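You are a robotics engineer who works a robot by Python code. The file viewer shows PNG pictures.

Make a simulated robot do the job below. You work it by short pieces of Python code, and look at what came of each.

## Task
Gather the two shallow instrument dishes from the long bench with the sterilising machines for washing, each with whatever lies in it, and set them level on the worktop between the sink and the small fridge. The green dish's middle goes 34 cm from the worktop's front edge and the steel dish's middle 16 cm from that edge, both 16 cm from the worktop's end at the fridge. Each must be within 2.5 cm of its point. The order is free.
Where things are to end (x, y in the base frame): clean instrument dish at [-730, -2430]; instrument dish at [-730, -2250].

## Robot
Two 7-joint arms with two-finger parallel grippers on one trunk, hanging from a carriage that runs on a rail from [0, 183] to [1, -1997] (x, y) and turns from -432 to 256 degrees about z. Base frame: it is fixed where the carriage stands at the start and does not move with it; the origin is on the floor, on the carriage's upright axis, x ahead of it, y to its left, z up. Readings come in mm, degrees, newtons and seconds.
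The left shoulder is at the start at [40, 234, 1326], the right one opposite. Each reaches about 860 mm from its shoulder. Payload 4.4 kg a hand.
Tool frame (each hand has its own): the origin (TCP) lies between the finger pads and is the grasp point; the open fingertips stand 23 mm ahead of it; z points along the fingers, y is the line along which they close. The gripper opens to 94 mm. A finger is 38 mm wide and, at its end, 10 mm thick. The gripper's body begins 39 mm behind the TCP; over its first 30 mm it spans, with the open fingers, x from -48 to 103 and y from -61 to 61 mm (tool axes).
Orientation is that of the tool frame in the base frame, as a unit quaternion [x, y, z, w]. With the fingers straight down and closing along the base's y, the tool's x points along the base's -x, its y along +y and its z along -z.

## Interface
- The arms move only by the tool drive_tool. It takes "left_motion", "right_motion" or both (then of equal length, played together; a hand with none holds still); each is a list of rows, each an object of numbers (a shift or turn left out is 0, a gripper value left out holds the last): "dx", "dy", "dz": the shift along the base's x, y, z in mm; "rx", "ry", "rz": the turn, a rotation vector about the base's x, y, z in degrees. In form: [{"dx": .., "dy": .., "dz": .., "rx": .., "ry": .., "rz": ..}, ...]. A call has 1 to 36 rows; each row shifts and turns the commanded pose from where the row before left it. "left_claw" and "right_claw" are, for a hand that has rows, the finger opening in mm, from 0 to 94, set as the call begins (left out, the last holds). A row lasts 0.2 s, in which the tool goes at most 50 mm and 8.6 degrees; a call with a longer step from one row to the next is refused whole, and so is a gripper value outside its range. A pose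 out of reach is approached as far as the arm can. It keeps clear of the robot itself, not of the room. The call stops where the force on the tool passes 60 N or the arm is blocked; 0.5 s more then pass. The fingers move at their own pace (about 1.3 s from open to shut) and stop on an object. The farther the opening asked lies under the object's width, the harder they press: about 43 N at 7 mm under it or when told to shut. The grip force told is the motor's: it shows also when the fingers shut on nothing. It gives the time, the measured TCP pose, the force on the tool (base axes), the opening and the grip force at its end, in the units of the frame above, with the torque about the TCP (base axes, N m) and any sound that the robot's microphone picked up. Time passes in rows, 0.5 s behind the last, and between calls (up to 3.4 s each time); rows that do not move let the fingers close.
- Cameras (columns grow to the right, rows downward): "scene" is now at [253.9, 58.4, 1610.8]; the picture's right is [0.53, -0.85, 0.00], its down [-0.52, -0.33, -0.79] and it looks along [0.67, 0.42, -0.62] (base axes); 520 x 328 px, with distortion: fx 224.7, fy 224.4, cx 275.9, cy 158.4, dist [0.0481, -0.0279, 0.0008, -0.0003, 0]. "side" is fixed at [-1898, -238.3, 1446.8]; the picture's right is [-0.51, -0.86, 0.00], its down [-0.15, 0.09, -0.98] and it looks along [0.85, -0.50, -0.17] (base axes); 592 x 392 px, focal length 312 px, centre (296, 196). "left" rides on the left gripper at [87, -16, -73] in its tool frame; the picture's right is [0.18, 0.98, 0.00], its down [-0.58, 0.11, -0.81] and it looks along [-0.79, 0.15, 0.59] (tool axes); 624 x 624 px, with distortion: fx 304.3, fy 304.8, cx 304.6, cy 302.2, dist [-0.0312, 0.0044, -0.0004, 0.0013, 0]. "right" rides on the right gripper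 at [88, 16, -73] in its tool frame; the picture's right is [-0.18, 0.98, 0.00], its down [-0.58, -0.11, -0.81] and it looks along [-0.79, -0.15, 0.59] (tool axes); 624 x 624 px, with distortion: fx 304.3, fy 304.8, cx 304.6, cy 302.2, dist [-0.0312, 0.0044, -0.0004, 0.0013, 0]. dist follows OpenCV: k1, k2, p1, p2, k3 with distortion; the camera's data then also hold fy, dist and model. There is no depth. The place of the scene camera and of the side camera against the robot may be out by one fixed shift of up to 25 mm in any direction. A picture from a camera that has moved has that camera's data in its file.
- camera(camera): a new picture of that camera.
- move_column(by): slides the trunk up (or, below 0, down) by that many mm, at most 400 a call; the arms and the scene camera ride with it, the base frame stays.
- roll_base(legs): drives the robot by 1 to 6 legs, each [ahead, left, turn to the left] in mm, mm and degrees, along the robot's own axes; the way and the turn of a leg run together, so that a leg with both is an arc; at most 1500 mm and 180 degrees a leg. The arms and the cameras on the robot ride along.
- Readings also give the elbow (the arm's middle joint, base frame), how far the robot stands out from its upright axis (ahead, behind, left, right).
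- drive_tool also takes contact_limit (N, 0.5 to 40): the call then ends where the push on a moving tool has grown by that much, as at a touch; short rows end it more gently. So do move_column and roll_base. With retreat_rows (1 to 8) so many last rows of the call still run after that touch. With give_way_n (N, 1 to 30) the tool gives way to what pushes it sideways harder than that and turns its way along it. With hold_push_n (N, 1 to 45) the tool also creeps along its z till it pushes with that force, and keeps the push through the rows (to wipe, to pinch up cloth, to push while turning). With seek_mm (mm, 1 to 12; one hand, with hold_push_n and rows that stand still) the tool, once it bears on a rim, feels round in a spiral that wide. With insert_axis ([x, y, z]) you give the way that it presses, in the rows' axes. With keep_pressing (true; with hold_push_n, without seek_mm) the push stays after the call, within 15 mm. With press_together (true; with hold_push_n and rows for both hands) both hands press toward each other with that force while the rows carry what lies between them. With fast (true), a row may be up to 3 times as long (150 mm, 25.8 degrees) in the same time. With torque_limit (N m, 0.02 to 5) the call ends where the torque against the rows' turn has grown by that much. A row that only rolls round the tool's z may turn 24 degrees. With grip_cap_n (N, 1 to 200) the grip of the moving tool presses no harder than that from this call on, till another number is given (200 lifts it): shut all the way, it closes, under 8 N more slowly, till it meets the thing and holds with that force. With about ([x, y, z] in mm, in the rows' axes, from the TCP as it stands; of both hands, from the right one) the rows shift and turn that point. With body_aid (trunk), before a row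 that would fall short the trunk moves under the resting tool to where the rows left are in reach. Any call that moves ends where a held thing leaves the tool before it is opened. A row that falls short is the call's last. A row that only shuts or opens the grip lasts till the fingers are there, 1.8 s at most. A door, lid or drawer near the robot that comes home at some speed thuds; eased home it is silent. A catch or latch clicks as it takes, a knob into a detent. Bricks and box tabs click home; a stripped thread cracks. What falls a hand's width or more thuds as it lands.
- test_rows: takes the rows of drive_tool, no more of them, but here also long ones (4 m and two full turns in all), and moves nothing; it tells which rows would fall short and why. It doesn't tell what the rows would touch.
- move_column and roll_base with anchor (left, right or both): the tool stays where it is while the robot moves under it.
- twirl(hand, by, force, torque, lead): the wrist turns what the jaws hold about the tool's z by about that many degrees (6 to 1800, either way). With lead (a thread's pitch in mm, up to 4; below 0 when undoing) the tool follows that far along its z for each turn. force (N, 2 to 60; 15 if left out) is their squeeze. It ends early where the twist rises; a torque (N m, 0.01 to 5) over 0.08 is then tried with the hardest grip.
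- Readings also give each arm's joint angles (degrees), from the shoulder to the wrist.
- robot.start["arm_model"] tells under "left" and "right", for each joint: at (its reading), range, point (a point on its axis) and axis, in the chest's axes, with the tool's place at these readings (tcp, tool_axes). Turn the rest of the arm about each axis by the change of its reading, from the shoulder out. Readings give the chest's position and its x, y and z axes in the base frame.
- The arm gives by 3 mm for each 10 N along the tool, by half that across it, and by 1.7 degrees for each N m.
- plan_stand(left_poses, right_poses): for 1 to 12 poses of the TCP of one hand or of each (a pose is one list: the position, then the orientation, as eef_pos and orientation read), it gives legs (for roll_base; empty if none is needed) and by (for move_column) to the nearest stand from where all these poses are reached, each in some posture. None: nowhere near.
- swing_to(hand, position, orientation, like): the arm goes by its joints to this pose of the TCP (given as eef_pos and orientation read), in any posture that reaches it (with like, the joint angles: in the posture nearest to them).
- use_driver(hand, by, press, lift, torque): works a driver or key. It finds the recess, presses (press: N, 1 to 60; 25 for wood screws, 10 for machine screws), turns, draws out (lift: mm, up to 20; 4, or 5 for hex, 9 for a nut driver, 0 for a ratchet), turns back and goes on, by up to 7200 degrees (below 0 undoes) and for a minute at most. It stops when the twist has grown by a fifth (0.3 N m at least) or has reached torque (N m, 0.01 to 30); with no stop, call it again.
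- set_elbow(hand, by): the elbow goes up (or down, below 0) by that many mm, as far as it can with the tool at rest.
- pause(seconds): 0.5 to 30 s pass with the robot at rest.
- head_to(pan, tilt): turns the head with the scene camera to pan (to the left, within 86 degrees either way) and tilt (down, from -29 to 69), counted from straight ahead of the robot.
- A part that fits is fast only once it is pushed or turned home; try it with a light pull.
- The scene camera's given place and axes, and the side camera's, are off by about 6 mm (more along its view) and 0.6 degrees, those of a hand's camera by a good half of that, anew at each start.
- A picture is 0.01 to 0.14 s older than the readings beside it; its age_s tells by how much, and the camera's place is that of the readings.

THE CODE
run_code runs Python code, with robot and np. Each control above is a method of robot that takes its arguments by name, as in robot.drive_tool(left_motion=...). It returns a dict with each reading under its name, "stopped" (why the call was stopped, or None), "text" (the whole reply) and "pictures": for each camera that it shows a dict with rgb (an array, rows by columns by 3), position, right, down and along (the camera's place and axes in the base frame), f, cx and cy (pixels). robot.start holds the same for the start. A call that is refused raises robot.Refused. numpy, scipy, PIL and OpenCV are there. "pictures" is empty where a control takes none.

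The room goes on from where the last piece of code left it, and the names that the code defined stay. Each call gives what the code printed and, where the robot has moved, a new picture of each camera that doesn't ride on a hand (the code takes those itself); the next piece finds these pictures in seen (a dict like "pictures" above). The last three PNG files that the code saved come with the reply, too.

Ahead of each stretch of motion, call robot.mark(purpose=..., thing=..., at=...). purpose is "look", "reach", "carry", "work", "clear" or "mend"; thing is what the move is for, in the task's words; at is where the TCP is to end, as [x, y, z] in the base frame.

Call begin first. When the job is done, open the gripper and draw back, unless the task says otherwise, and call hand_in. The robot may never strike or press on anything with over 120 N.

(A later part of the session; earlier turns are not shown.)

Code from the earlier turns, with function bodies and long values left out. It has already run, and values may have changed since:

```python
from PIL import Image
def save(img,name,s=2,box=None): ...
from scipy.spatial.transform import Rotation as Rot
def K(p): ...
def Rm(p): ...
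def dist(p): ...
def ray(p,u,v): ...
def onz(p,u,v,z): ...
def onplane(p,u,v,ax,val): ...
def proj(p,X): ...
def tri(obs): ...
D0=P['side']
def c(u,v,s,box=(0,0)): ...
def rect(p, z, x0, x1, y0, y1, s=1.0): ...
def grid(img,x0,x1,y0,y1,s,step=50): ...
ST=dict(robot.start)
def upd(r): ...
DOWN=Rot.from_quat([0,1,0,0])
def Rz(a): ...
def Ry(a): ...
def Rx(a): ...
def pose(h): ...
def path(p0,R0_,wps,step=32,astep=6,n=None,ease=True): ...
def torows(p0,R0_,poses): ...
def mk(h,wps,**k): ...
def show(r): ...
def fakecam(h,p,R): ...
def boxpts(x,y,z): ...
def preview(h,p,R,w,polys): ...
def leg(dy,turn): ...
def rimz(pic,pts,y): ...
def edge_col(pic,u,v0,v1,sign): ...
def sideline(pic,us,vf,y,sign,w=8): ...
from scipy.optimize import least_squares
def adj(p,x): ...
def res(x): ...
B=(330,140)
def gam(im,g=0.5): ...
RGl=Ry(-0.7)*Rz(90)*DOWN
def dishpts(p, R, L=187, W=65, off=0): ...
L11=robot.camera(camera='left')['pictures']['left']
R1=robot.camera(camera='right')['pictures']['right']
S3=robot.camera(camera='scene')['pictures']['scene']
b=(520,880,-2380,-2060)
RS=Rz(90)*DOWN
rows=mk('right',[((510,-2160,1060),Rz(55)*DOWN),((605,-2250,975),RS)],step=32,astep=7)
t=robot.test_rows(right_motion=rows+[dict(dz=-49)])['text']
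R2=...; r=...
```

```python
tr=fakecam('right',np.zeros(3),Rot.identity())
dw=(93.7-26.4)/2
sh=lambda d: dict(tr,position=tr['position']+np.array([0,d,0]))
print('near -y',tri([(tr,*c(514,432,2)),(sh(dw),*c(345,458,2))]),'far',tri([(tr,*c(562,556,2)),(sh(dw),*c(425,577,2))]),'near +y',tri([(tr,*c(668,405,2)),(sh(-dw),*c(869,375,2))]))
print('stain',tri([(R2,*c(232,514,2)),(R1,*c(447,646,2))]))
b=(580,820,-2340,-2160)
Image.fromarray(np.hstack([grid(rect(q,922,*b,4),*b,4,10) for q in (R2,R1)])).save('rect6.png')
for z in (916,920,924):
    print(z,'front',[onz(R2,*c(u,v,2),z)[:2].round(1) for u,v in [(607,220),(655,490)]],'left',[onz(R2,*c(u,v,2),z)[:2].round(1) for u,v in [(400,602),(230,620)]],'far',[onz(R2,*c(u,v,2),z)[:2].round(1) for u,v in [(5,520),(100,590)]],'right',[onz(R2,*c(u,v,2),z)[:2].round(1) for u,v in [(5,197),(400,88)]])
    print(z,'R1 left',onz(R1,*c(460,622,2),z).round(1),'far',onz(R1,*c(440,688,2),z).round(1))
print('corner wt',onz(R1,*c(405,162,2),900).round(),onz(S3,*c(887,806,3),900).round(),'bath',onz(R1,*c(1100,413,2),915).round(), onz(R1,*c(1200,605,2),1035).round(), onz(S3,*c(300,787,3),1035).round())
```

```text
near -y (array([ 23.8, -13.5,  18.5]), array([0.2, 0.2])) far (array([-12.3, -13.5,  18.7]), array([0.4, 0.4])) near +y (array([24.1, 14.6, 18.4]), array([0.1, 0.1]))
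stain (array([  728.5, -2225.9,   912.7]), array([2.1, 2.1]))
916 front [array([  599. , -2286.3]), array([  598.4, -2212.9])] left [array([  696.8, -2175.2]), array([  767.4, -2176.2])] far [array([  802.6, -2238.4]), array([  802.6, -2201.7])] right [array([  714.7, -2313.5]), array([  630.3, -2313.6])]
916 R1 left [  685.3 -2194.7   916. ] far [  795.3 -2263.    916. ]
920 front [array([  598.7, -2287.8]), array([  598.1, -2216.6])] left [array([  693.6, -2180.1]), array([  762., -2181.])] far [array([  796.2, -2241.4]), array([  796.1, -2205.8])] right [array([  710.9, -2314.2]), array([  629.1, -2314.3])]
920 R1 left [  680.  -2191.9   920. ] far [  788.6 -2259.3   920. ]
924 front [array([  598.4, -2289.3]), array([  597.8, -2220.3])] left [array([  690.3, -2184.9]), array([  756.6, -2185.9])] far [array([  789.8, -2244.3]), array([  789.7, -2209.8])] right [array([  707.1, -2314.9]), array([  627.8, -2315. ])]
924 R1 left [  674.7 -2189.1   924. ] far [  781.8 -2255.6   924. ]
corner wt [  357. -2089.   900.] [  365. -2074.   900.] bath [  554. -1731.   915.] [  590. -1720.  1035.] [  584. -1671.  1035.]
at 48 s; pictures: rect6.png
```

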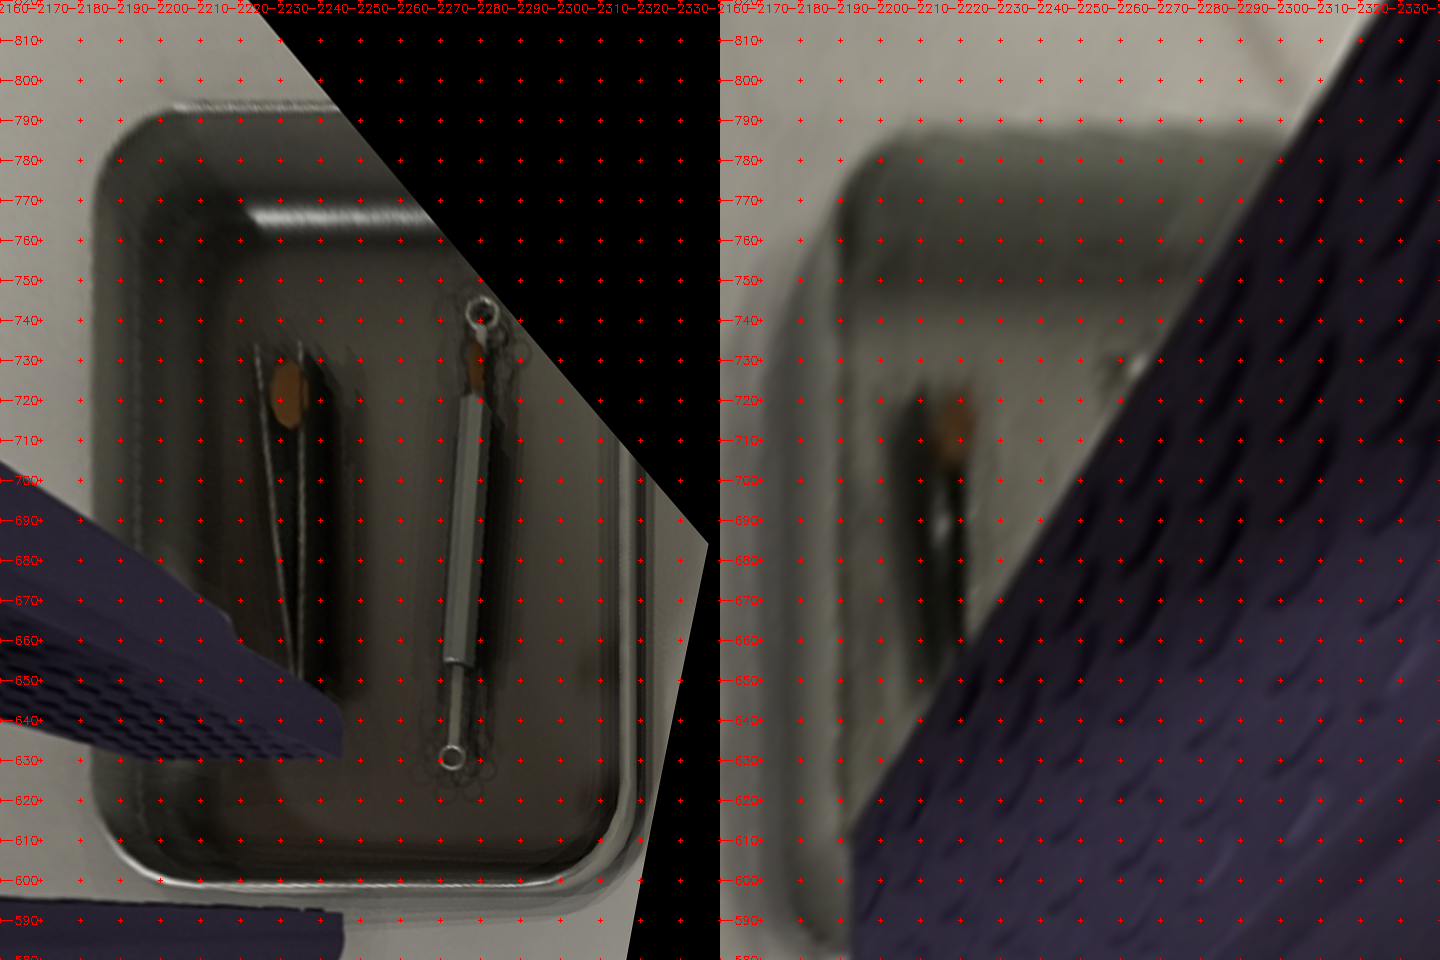

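```python
RS=Ry(-0.3)*Rz(90)*DOWN
robot.mark(purpose='reach',thing='steel dish',at=[599.7,-2245.5,926])
p,R=pose('right'); T=np.array([599.7,-2245.5,925.0])
st=np.array([4,5,5,5,5,5,5,4.5,3.5,2.8,2.2,1.6,1.2,1]); fr=np.cumsum(st)/st.sum()
ps=[]
for f in fr:
    g=min(1,f/0.55); ps.append((np.r_[p[:2]+(T[:2]-p[:2])*g,p[2]+(T[2]-p[2])*f],Rot.from_rotvec((RS*R.inv()).as_rotvec()*g)*R))
r=upd(robot.drive_tool(right_motion=torows(p,R,ps),contact_limit=3))
rk=['time','stopped','right_eef_pos','right_orientation','right_ft_force','right_mean force','right_moment','right_width','right_grasp_force']
print({k:r.get(k) for k in rk})
R3=robot.camera(camera='right')['pictures']['right']
save(gam(R3['rgb'],0.7),'r3.png',2)
```

```text
{'time': 51.2, 'stopped': "stopped in row 14 (right hand): the force on the tool changed by as much as was asked; the commanded pose now lies on the row's line, as far along as the tool got", 'right_eef_pos': [599.8, -2245.6, 927.2], 'right_orientation': [0.708, -0.707, 0.001, -0.003], 'right_ft_force': [0.7, -0.3, 1.8], 'right_mean force': None, 'right_moment': [0.01, 0.0, 0.05], 'right_width': 26.4, 'right_grasp_force': 0.1}
at 51 s; pictures: scene, side, r3.png
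```

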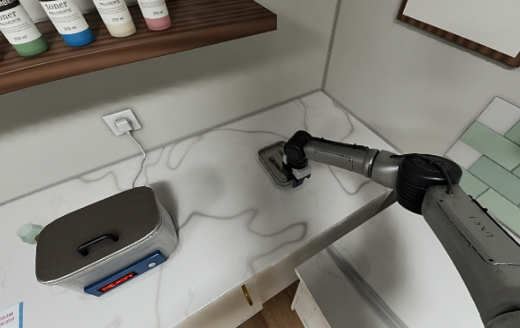

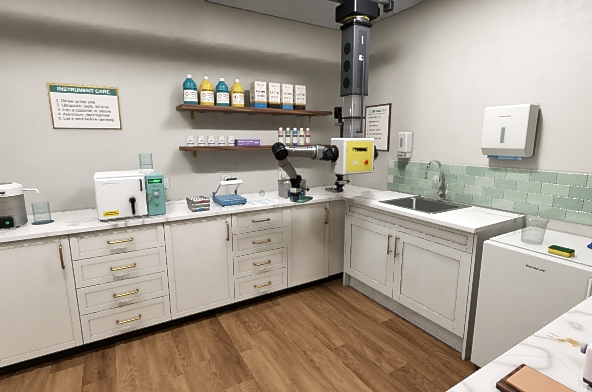

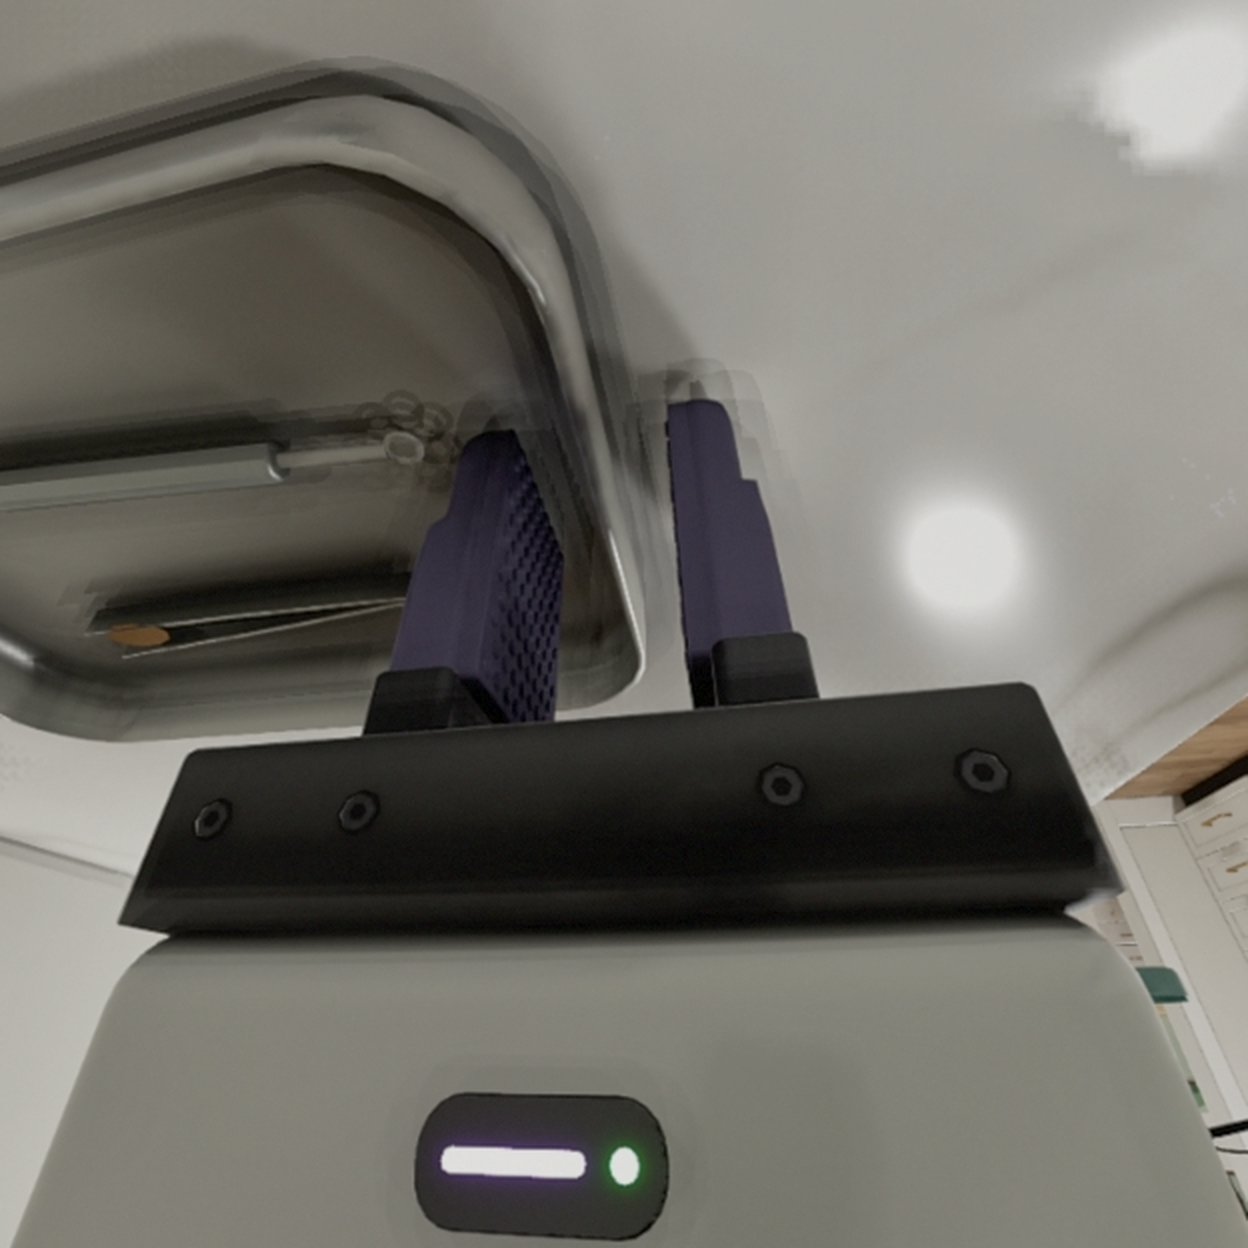

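```python
r=upd(robot.drive_tool(right_motion=[dict(dz=0.6),dict(dz=0),dict(dz=0),dict(dz=0)],right_claw=0))
print({k:r.get(k) for k in rk})
R4=robot.camera(camera='right')['pictures']['right']
robot.mark(purpose='carry',thing='steel dish',at=[599,-2245,946])
r=upd(robot.drive_tool(right_motion=[dict(dz=d) for d in (1,2,3,4,4,3,1.5)]))
print({k:r.get(k) for k in rk})
R5=robot.camera(camera='right')['pictures']['right']
save(np.hstack([gam(R4['rgb'],0.7)[:400,:420],gam(R5['rgb'],0.7)[:400,:420]]),'r5.png',2.2)
```

```text
{'time': 52.7, 'stopped': None, 'right_eef_pos': [598.8, -2244.7, 926.6], 'right_orientation': [0.707, -0.707, 0.0, -0.001], 'right_ft_force': [0.2, 0.5, -0.5], 'right_mean force': [-0.01, 0.22, -0.18], 'right_moment': [0.01, 0.12, 0.0], 'right_width': 2.6, 'right_grasp_force': 43.2}
{'time': 54.4, 'stopped': None, 'right_eef_pos': [599.6, -2244.9, 945.5], 'right_orientation': [0.708, -0.706, 0.0, -0.001], 'right_ft_force': [0.9, -0.4, -0.5], 'right_mean force': None, 'right_moment': [-0.01, 0.13, 0.0], 'right_width': 2.6, 'right_grasp_force': 43.6}
at 54 s; pictures: scene, side, r5.png
```

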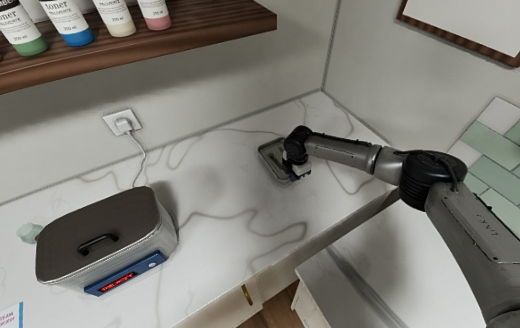

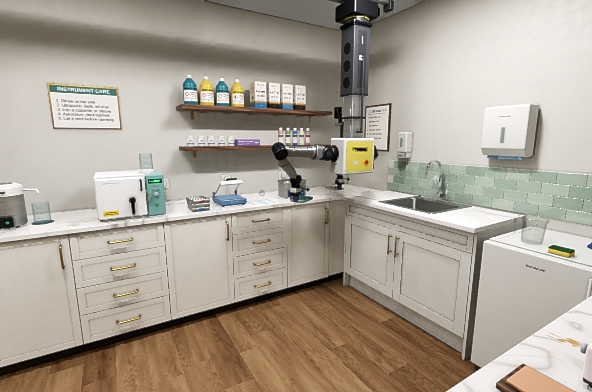

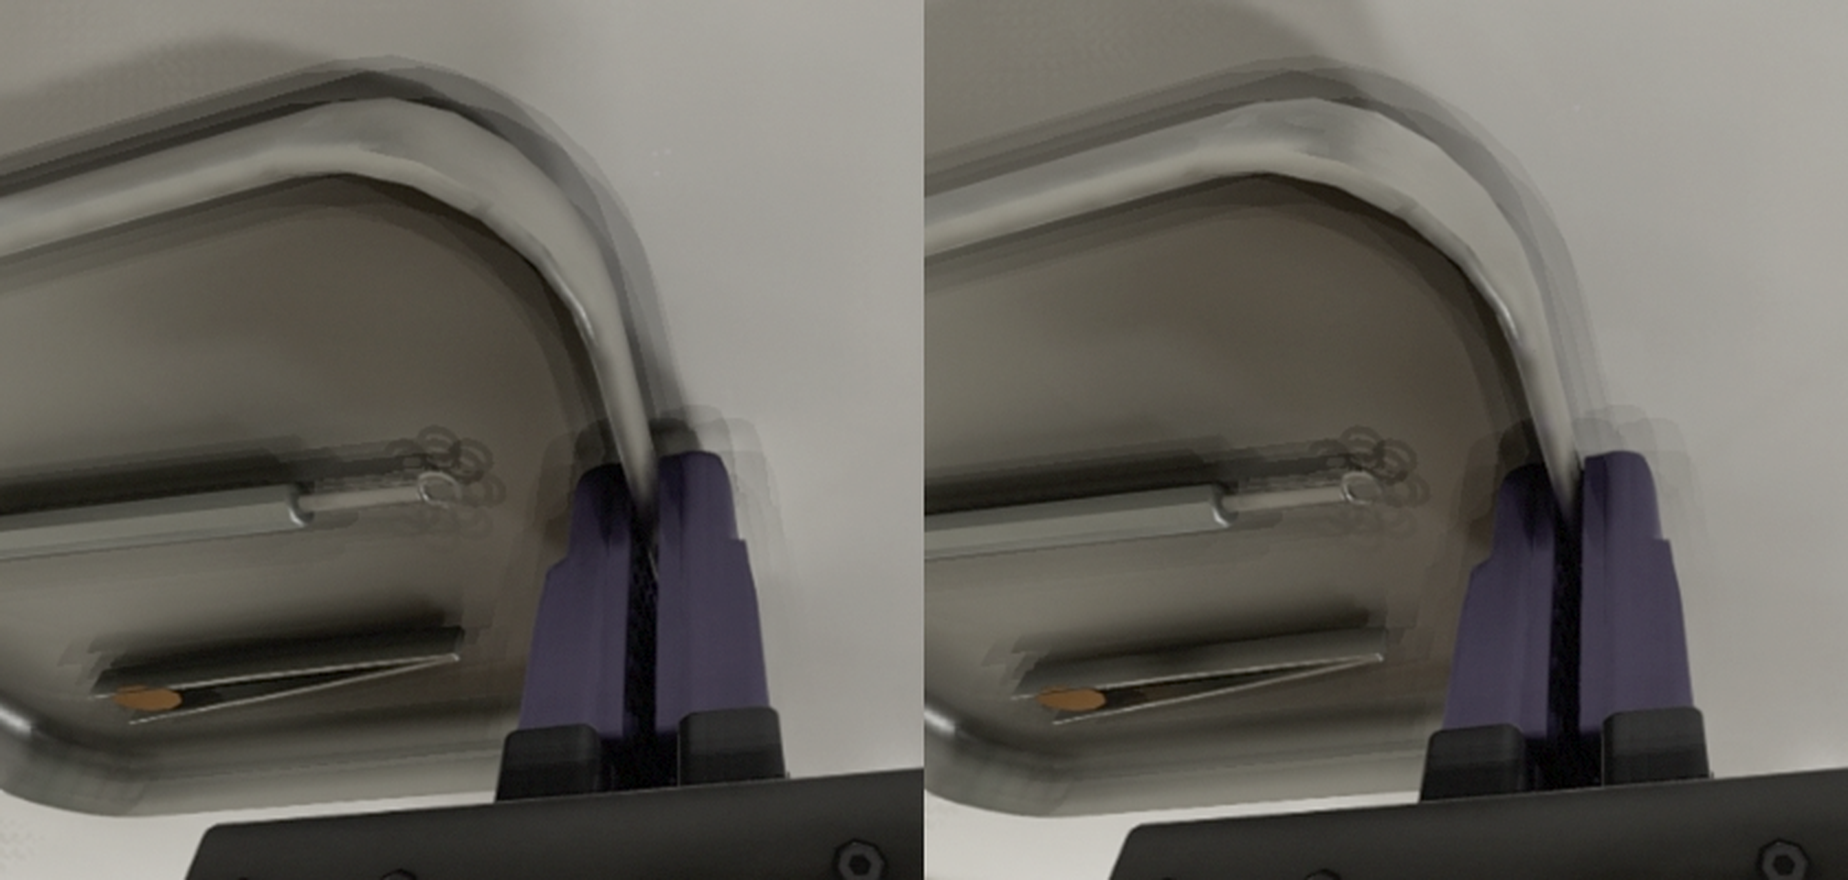

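```python
RSl=Ry(-0.4)*Rz(90)*DOWN
rows=mk('right',[((555,-2222,970),RSl),((268,-2055,975),RSl)],step=24)
t=robot.test_rows(right_motion=rows)['text']; print(len(rows),t)
if t.startswith('every'):
    robot.mark(purpose='carry',thing='steel dish',at=[268,-2055,975])
    r=robot.drive_tool(right_motion=rows); show(r)
    R6=robot.camera(camera='right')['pictures']['right']
    save(gam(R6['rgb'],0.7),'r6.png',1.2)
```

```text
23 every row is in reach
time: 59.6
left_eef_pos: [192.2, -1484.5, 971.4]
left_orientation: [-0.253, 0.967, -0.005, 0.0]
left_ft_force: [0.8, 0.4, -2.0]
left_moment: [0.19, 0.06, 0.0]
left_width: 2.6
left_grasp_force: 42.9
left_joint angles: [-1.9, 98.4, -54.5, 140.7, 45.2, -50.0, 93.2]
left_elbow: [68.9, -1277.7, 1353.3]
right_eef_pos: [267.5, -2055.3, 975.8]
right_orientation: [-0.705, 0.709, -0.004, 0.005]
right_ft_force: [0.5, 0.7, -1.2]
right_moment: [0.02, 0.13, -0.03]
right_width: 2.6
right_grasp_force: 43.0
right_joint angles: [49.6, 48.0, -89.3, 139.6, 49.4, -91.2, 0.6]
right_elbow: [240.6, -2381.2, 1148.8]
right joints allow a turn about the tool's z of: [200.0, -200.0]
trunk travel left (down, up): [-466.0, 304.0]
robot x, y, heading: [-2.6, -1887.4, -0.7]
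stands out: [337.0, 94.0, 683.0, 559.0]
chest position: [0.2, -1885.8, 1328.2]
chest axes: [[0.9999, -0.0134, -0.0001], [0.0134, 0.9999, -0.0001], [0.0001, 0.0001, 1.0]]
head pan, tilt: [-30.0, 50.0]
at 60 s; pictures: scene, side, r6.png
```

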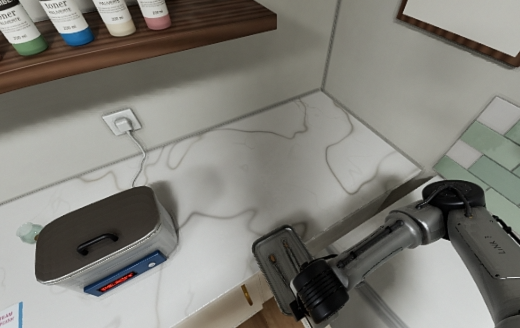

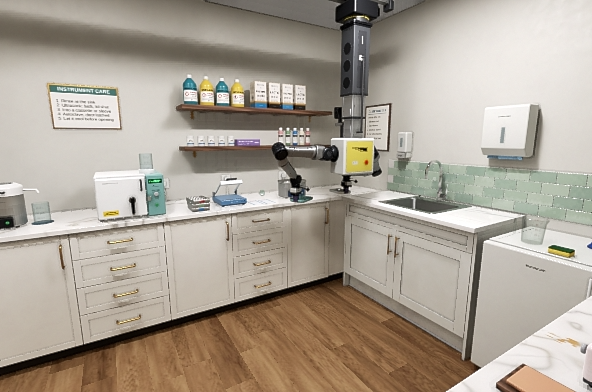

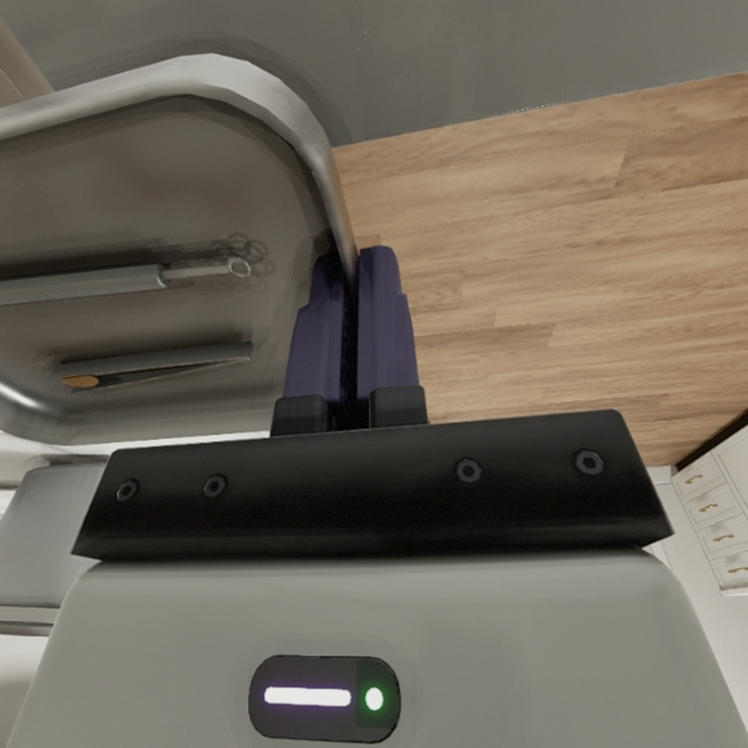

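```python
pts=[((680,179,903),c(228,423,10,(20,180))),((-890,-2090,900),c(866,530,6,(330,140))),((357,-2090,900),c(725,368,10,(270,160))),((-890,-2700,900),c(1172,452,6,(330,140))),((1018,-2700,900),c(772,238,10,(270,160)))]
def res(x):
    d=adj(D0,x); e=[]
    for X,uv in pts: e+=list((proj(d,X)[0]-uv)/0.7)
    e.append((onz(d,*c(495,652,3),900)[0]-394)/25)
    return np.r_[e,x[:3]/14,x[3:]/0.5]
s=least_squares(res,np.zeros(6)); print(s.x.round(2),s.fun.round(1)); DC=adj(D0,s.x)
print('room corner (head)',onz(S3,*c(966,268,3),900).round())
for yb in (-2620,-2660):
    tb=onplane(DC,*c(665,345,6,B),1,yb); print('tap base',tb.round(),'spout end',onplane(DC,*c(575,228,6,B),0,tb[0]).round(),'top',onplane(DC,*c(630,120,6,B),0,tb[0]).round())
def equiv(H,ry,X,R):
    x0,y0,h0=0,ST['chest position'][1],ST['robot x, y, heading'][2]
    Q=Rz(h0-H); return Q.apply(np.array(X,float)-[0,ry,0])+[x0,y0,0],Q*R
RD=Rz(180)*RGl
for H,ry in [(115,-1887),(125,-1887),(135,-1887),(125,-1930)]:
    w=[equiv(H,ry,(-625,-2330,968),Rz(-12)*RD),equiv(H,ry,(-636,-2434,950),RD)]
    rows=mk('left',w,step=30,astep=6)+[dict(dz=-25)]
    p,R=pose('left'); print(H,ry,'start',(Rz(H+0.7).apply(p-[0,-1886,0])+[0,ry,0]).round(),len(rows),robot.test_rows(left_motion=rows)['text'])
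```

```text
[ -4.11  -6.66 -13.65   0.5    0.19  -0.24] [-0.1 -0.1  0.5  0.1  0.4  0.  -0.9  0.2  0.5 -0.2  0.2 -0.3 -0.5 -1.
  1.   0.4 -0.5]
room corner (head) [ 1035. -2694.   900.]
tap base [ -292. -2620.   942.] spout end [ -292. -2406.  1122.] top [ -292. -2505.  1262.]
tap base [ -265. -2660.   934.] spout end [ -265. -2443.  1117.] top [ -265. -2543.  1259.]
115 -1887 start [ -445. -1888.   971.] 32 every row is in reach
125 -1887 start [ -438. -1965.   971.] 29 every row is in reach
135 -1887 start [ -418. -2040.   971.] 27 every row is in reach
125 -1930 start [ -438. -2008.   971.] 29 every row is in reach
at 60 s; pictures: scene, side
```

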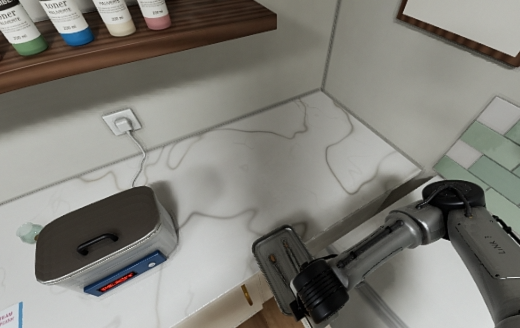

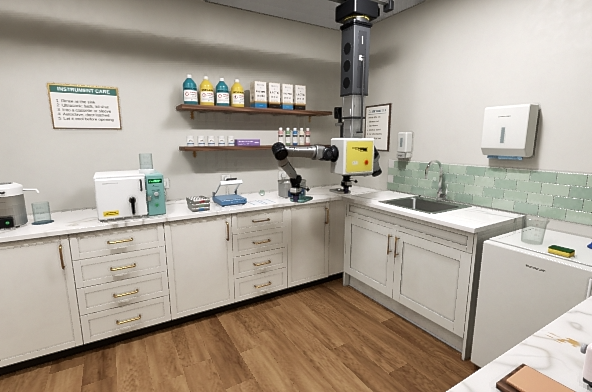

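```python
robot.mark(purpose='carry',thing='green dish',at=[-443,-1926,971])
r=robot.roll_base(legs=[[0,0,120.7]]); show(r)
robot.mark(purpose='look',thing='worktop between the sink and the small fridge',at=[-443,-1926,971])
r=upd(robot.head_to(pan=86,tilt=44))
S4=robot.camera(camera='scene')['pictures']['scene']; print(S4['position'])
save(S4['rgb'],'s4.png',3)
L12=robot.camera(camera='left')['pictures']['left']; R7=robot.camera(camera='right')['pictures']['right']
save(np.hstack([gam(L12['rgb'],0.7),gam(R7['rgb'],0.7)]),'lr.png',1.3)
```

```text
time: 64.8
left_eef_pos: [-443.3, -1929.1, 970.5]
left_orientation: [0.966, -0.258, 0.001, -0.005]
left_ft_force: [-0.1, 0.8, -1.6]
left_moment: [-0.14, 0.09, 0.02]
left_width: 2.6
left_grasp_force: 43.1
left_joint angles: [-1.9, 98.4, -54.5, 140.7, 45.2, -50.0, 93.3]
left_elbow: [-556.4, -2142.4, 1359.1]
right_eef_pos: [8.7, -1570.1, 976.1]
right_orientation: [0.965, 0.262, -0.003, -0.006]
right_ft_force: [-0.8, -0.8, -1.6]
right_moment: [-0.14, -0.07, 0.0]
right_width: 2.6
right_grasp_force: 42.5
right_joint angles: [49.5, 48.0, -89.4, 139.5, 49.3, -91.2, 0.5]
right_elbow: [302.7, -1424.6, 1152.8]
trunk travel left (down, up): [-465.0, 305.0]
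robot x, y, heading: [-0.4, -1885.8, 120.0]
stands out: [337.0, 94.0, 683.0, 558.0]
chest position: [0.3, -1885.9, 1328.2]
chest axes: [[-0.5019, 0.8649, -0.0001], [-0.8649, -0.5019, 0.0001], [0.0, 0.0002, 1.0]]
head pan, tilt: [-29.9, 50.0]
[ -173.5 -1793.3  1601.9]
at 67 s; pictures: scene, side, s4.png, lr.png
```

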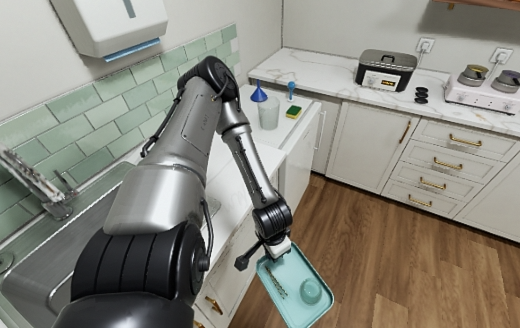

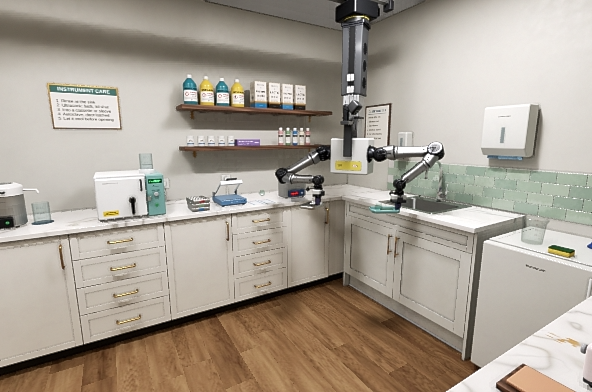

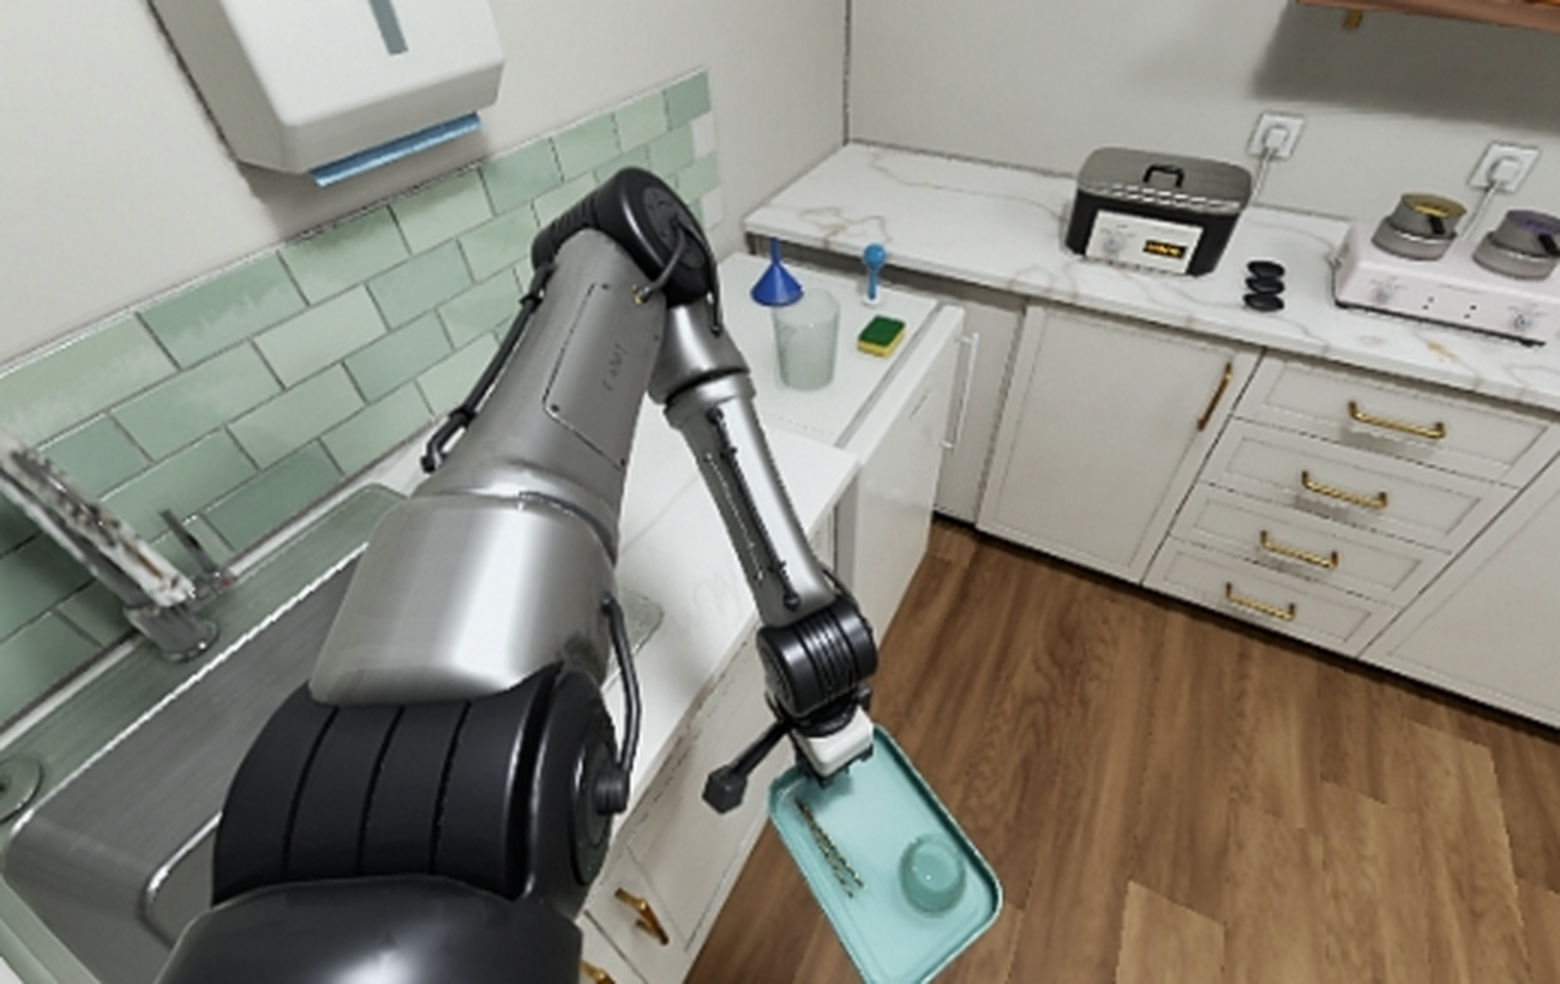

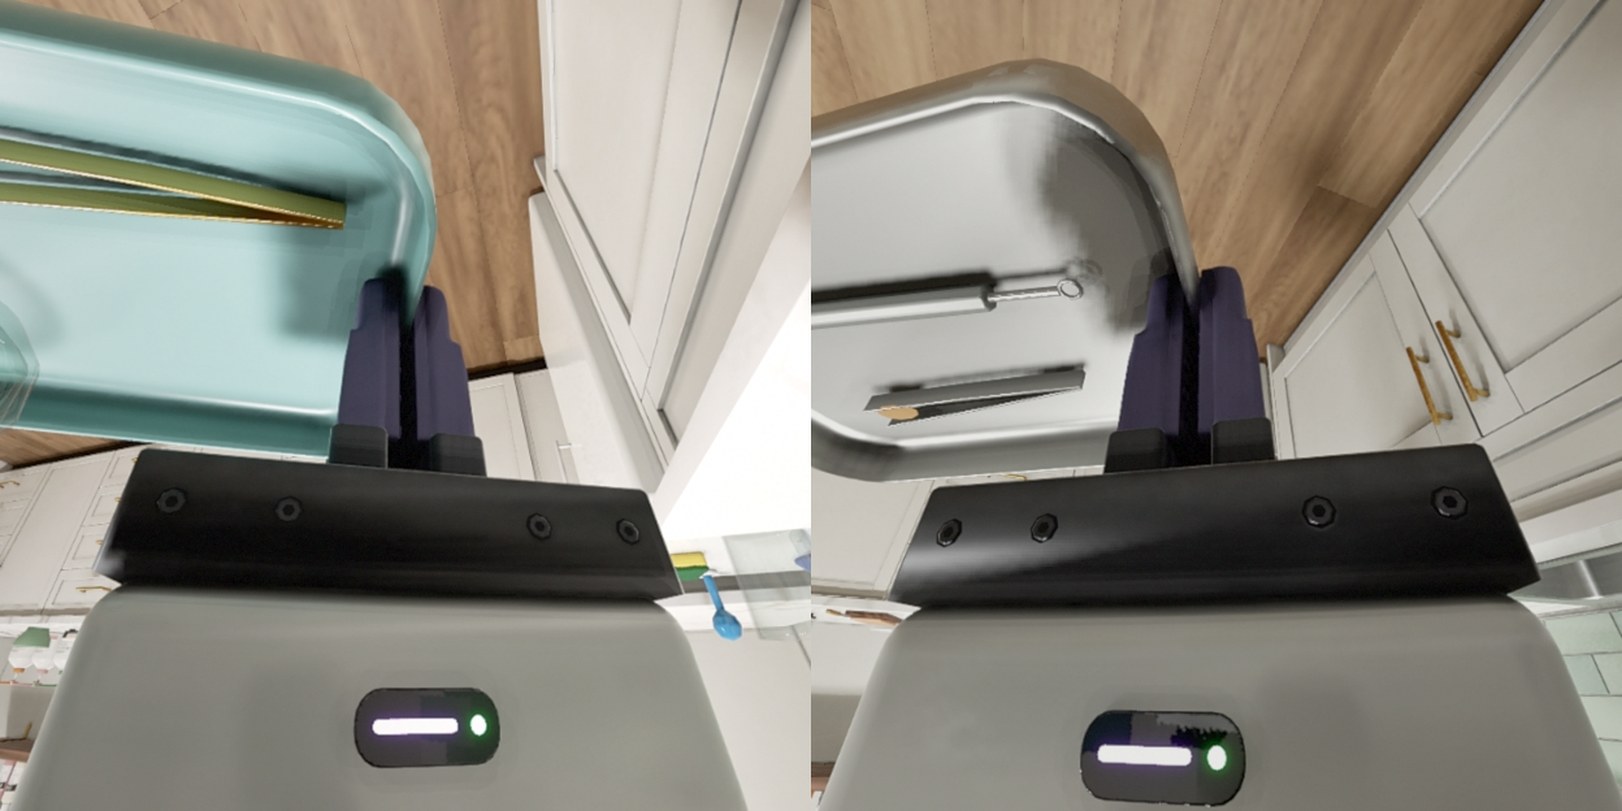

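```python
print('corner',onz(S4,*c(859,457,3),900).round(), tri([(S4,*c(859,457,3)),(DC,*c(866,530,6,B))]))
print('front edge',onz(S4,*c(625,785,3),900).round(),'end edge',onz(S4,*c(765,428,3),900).round())
print('tap base',onz(S4,*c(180,635,3),903).round(),'spout',tri([(S4,*c(178,592,3)),(DC,*c(575,228,6,B))]), 'sink edge',onz(S4,*c(662,612,3),902).round(),onz(S4,*c(385,485,3),902).round())
print('jug',tri([(S4,*c(806,368,3)),(DC,*c(1215,605,6,B))]))
print('towel',tri([(S4,*c(288,128,3)),(DC,*c(908,48,6,B))]))
p,R=pose('left')
print('green rim in tool',[R.inv().apply(onz(S4,*c(u,v,3),p[2]-5)-p).round() for u,v in [(940,800),(965,952),(812,885)]])
```

```text
corner [ -888. -2089.   900.] (array([ -888.1, -2089.1,   899.9]), array([0.4, 0.4]))
front edge [ -335. -2100.   900.] end edge [ -885. -2254.   900.]
tap base [ -248. -2681.   903.] spout (array([ -251.2, -2460.6,  1114.3]), array([0.4, 0.4])) sink edge [ -520. -2190.   902.] [ -528. -2684.   902.]
jug (array([-1114.4, -2298.4,   853.4]), array([5.5, 5.5]))
towel (array([ -600.1, -2603.7,  1369.1]), array([6.6, 6.6]))
green rim in tool [array([ -52., -109.,    6.]), array([   7., -205.,    7.]), array([  80., -100.,    6.])]
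at 67 s; pictures: none, as the robot has not moved
```

```python
RD=Rz(180)*Ry(-0.4)*Rz(90)*DOWN
TG=np.array([-636.5,-2432.7,926.5])
rows=mk('left',[((-562,-2170,972),Rz(-52)*RD),((-629,-2385,962),Rz(-6)*RD),((TG[0],TG[1],941),RD)],step=25,astep=5.5)
t=robot.test_rows(left_motion=rows+[dict(dz=-17)])['text']; print(len(rows),t)
if t.startswith('every'):
    robot.mark(purpose='carry',thing='green dish',at=TG.tolist())
    r=robot.drive_tool(left_motion=rows); show(r)
    L13=robot.camera(camera='left')['pictures']['left']
    save(gam(L13['rgb'],0.9),'l13.png',1.5)
    S5=robot.camera(camera='scene')['pictures']['scene']; save(S5['rgb'],'s5.png',3)
```

```text
32 every row is in reach
time: 76.6
left_eef_pos: [-636.8, -2433.4, 940.0]
left_orientation: [0.707, 0.707, -0.003, -0.002]
left_ft_force: [-0.1, -1.3, -1.9]
left_moment: [-0.01, -0.2, 0.01]
left_width: 2.6
left_grasp_force: 42.9
left_joint angles: [99.8, 128.1, -135.8, 50.5, 111.7, -57.0, 68.4]
left_elbow: [-388.1, -2302.7, 1270.0]
right_eef_pos: [9.0, -1570.5, 975.6]
right_orientation: [0.965, 0.262, -0.003, -0.006]
right_ft_force: [-1.1, -0.1, -0.4]
right_moment: [-0.12, -0.06, -0.02]
right_width: 2.6
right_grasp_force: 43.6
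right_joint angles: [49.6, 48.0, -89.3, 139.6, 49.4, -91.3, 0.6]
right_elbow: [300.3, -1428.1, 1150.5]
left joints allow a turn about the tool's z of: [240.0, -110.0]
trunk travel left (down, up): [-465.0, 305.0]
robot x, y, heading: [-0.4, -1885.8, 120.0]
stands out: [337.0, 246.0, 880.0, 559.0]
chest position: [-0.1, -1885.7, 1327.4]
chest axes: [[-0.5012, 0.8653, -0.0001], [-0.8653, -0.5012, -0.0002], [-0.0002, 0.0, 1.0]]
head pan, tilt: [85.9, 43.9]
at 77 s; pictures: scene, side, l13.png, s5.png
```

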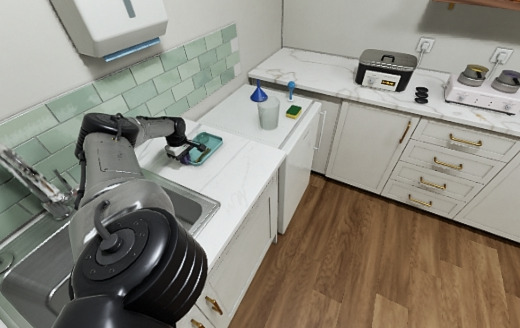

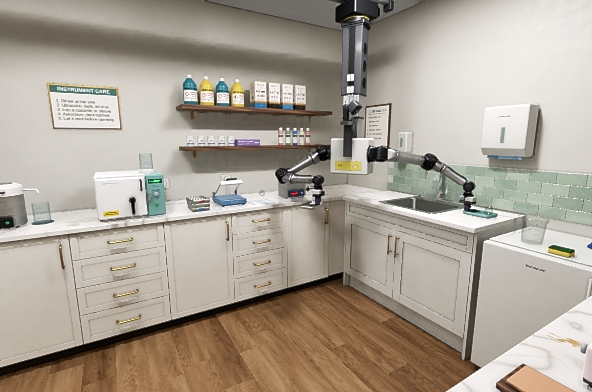

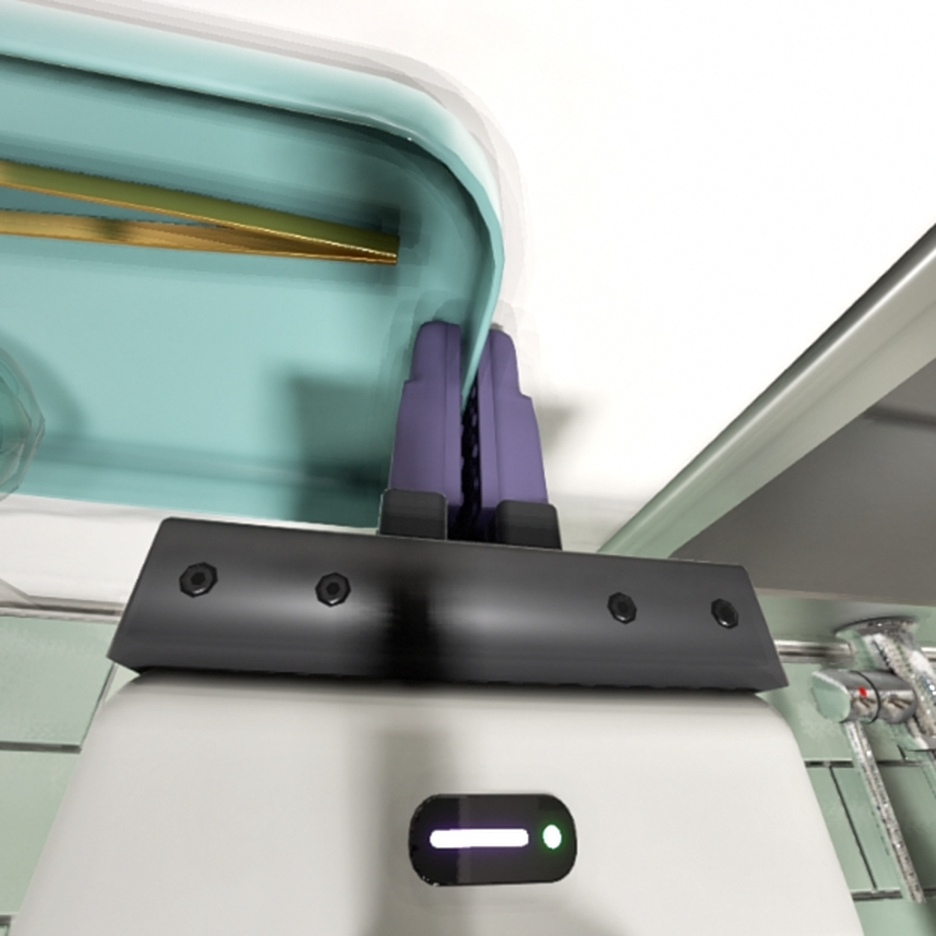

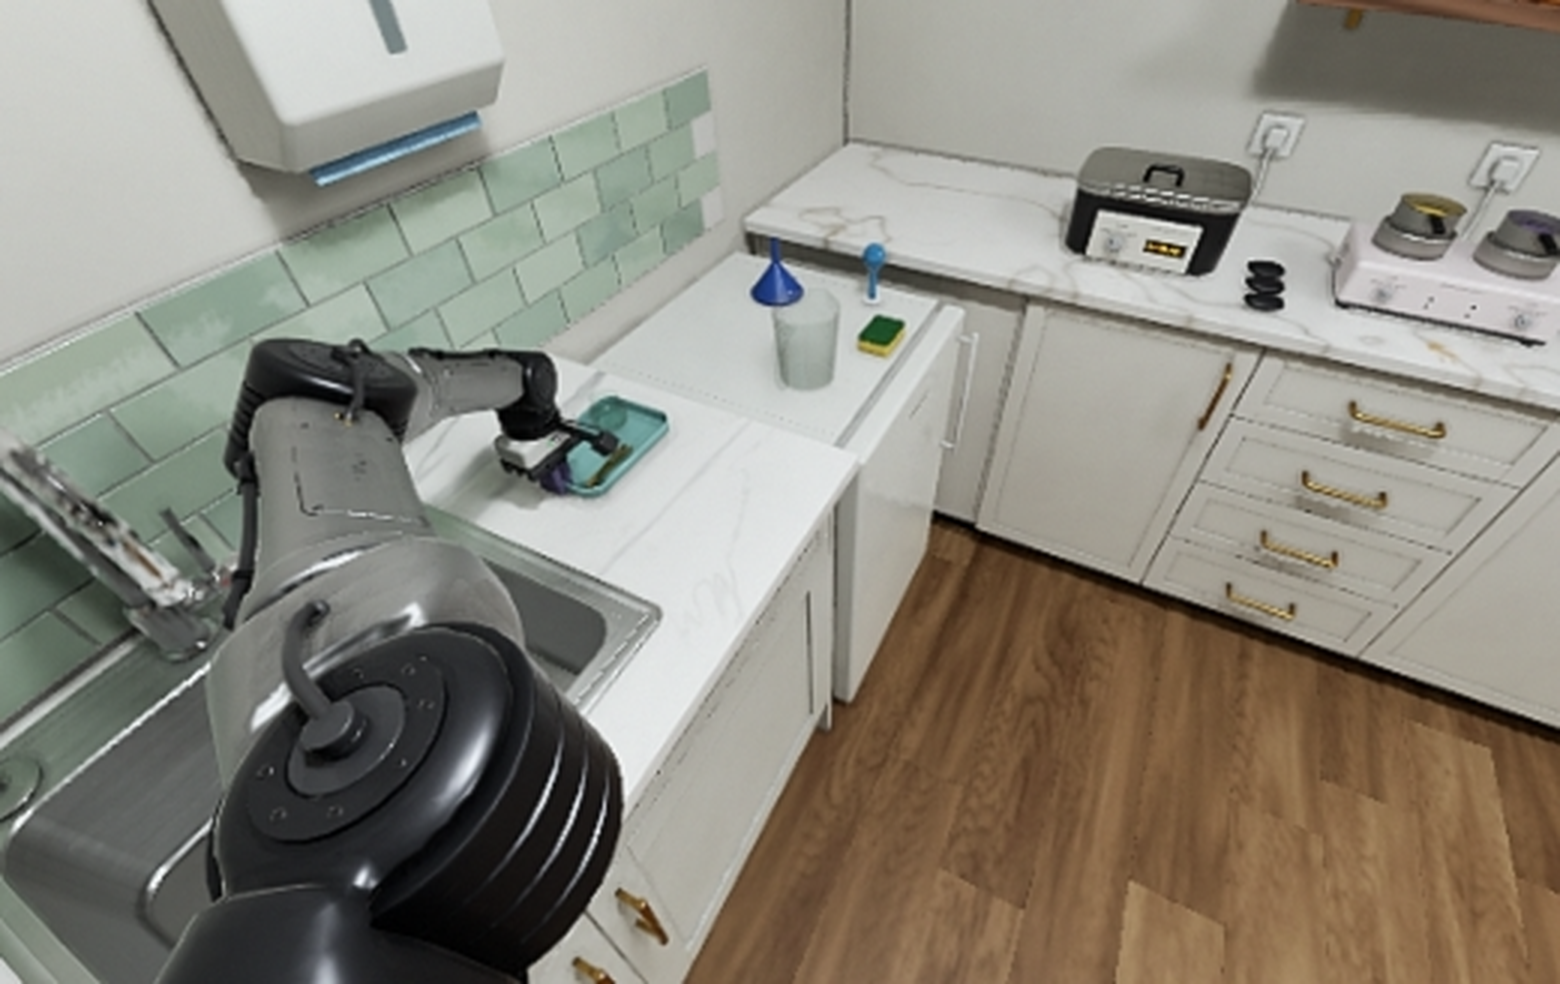

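```python
robot.mark(purpose='carry',thing='green dish',at=TG.tolist())
r=upd(robot.drive_tool(left_motion=[dict(dz=-d) for d in (2.5,3,2.5,2,1.5,1.2,1,1,1,1)],contact_limit=3))
lk=['time','stopped','left_eef_pos','left_orientation','left_ft_force','left_moment','left_width']
print({k:r.get(k) for k in lk})
S6=robot.camera(camera='scene')['pictures']['scene']
b=(-940,-480,-2560,-2040)
Image.fromarray(np.hstack([grid(rect(S6,z,*b,1.6),*b,1.6,50) for z in (900,922)])).save('rect7.png')
```

```text
{'time': 77.8, 'stopped': "stopped in row 4 (left hand): the force on the tool changed by as much as was asked; the commanded pose now lies on the row's line, as far along as the tool got", 'left_eef_pos': [-636.7, -2433.5, 937.3], 'left_orientation': [0.706, 0.708, -0.002, -0.003], 'left_ft_force': [-0.3, -0.1, -0.7], 'left_moment': [0.09, -0.17, 0.04], 'left_width': 2.6}
at 78 s; pictures: scene, side, rect7.png
```

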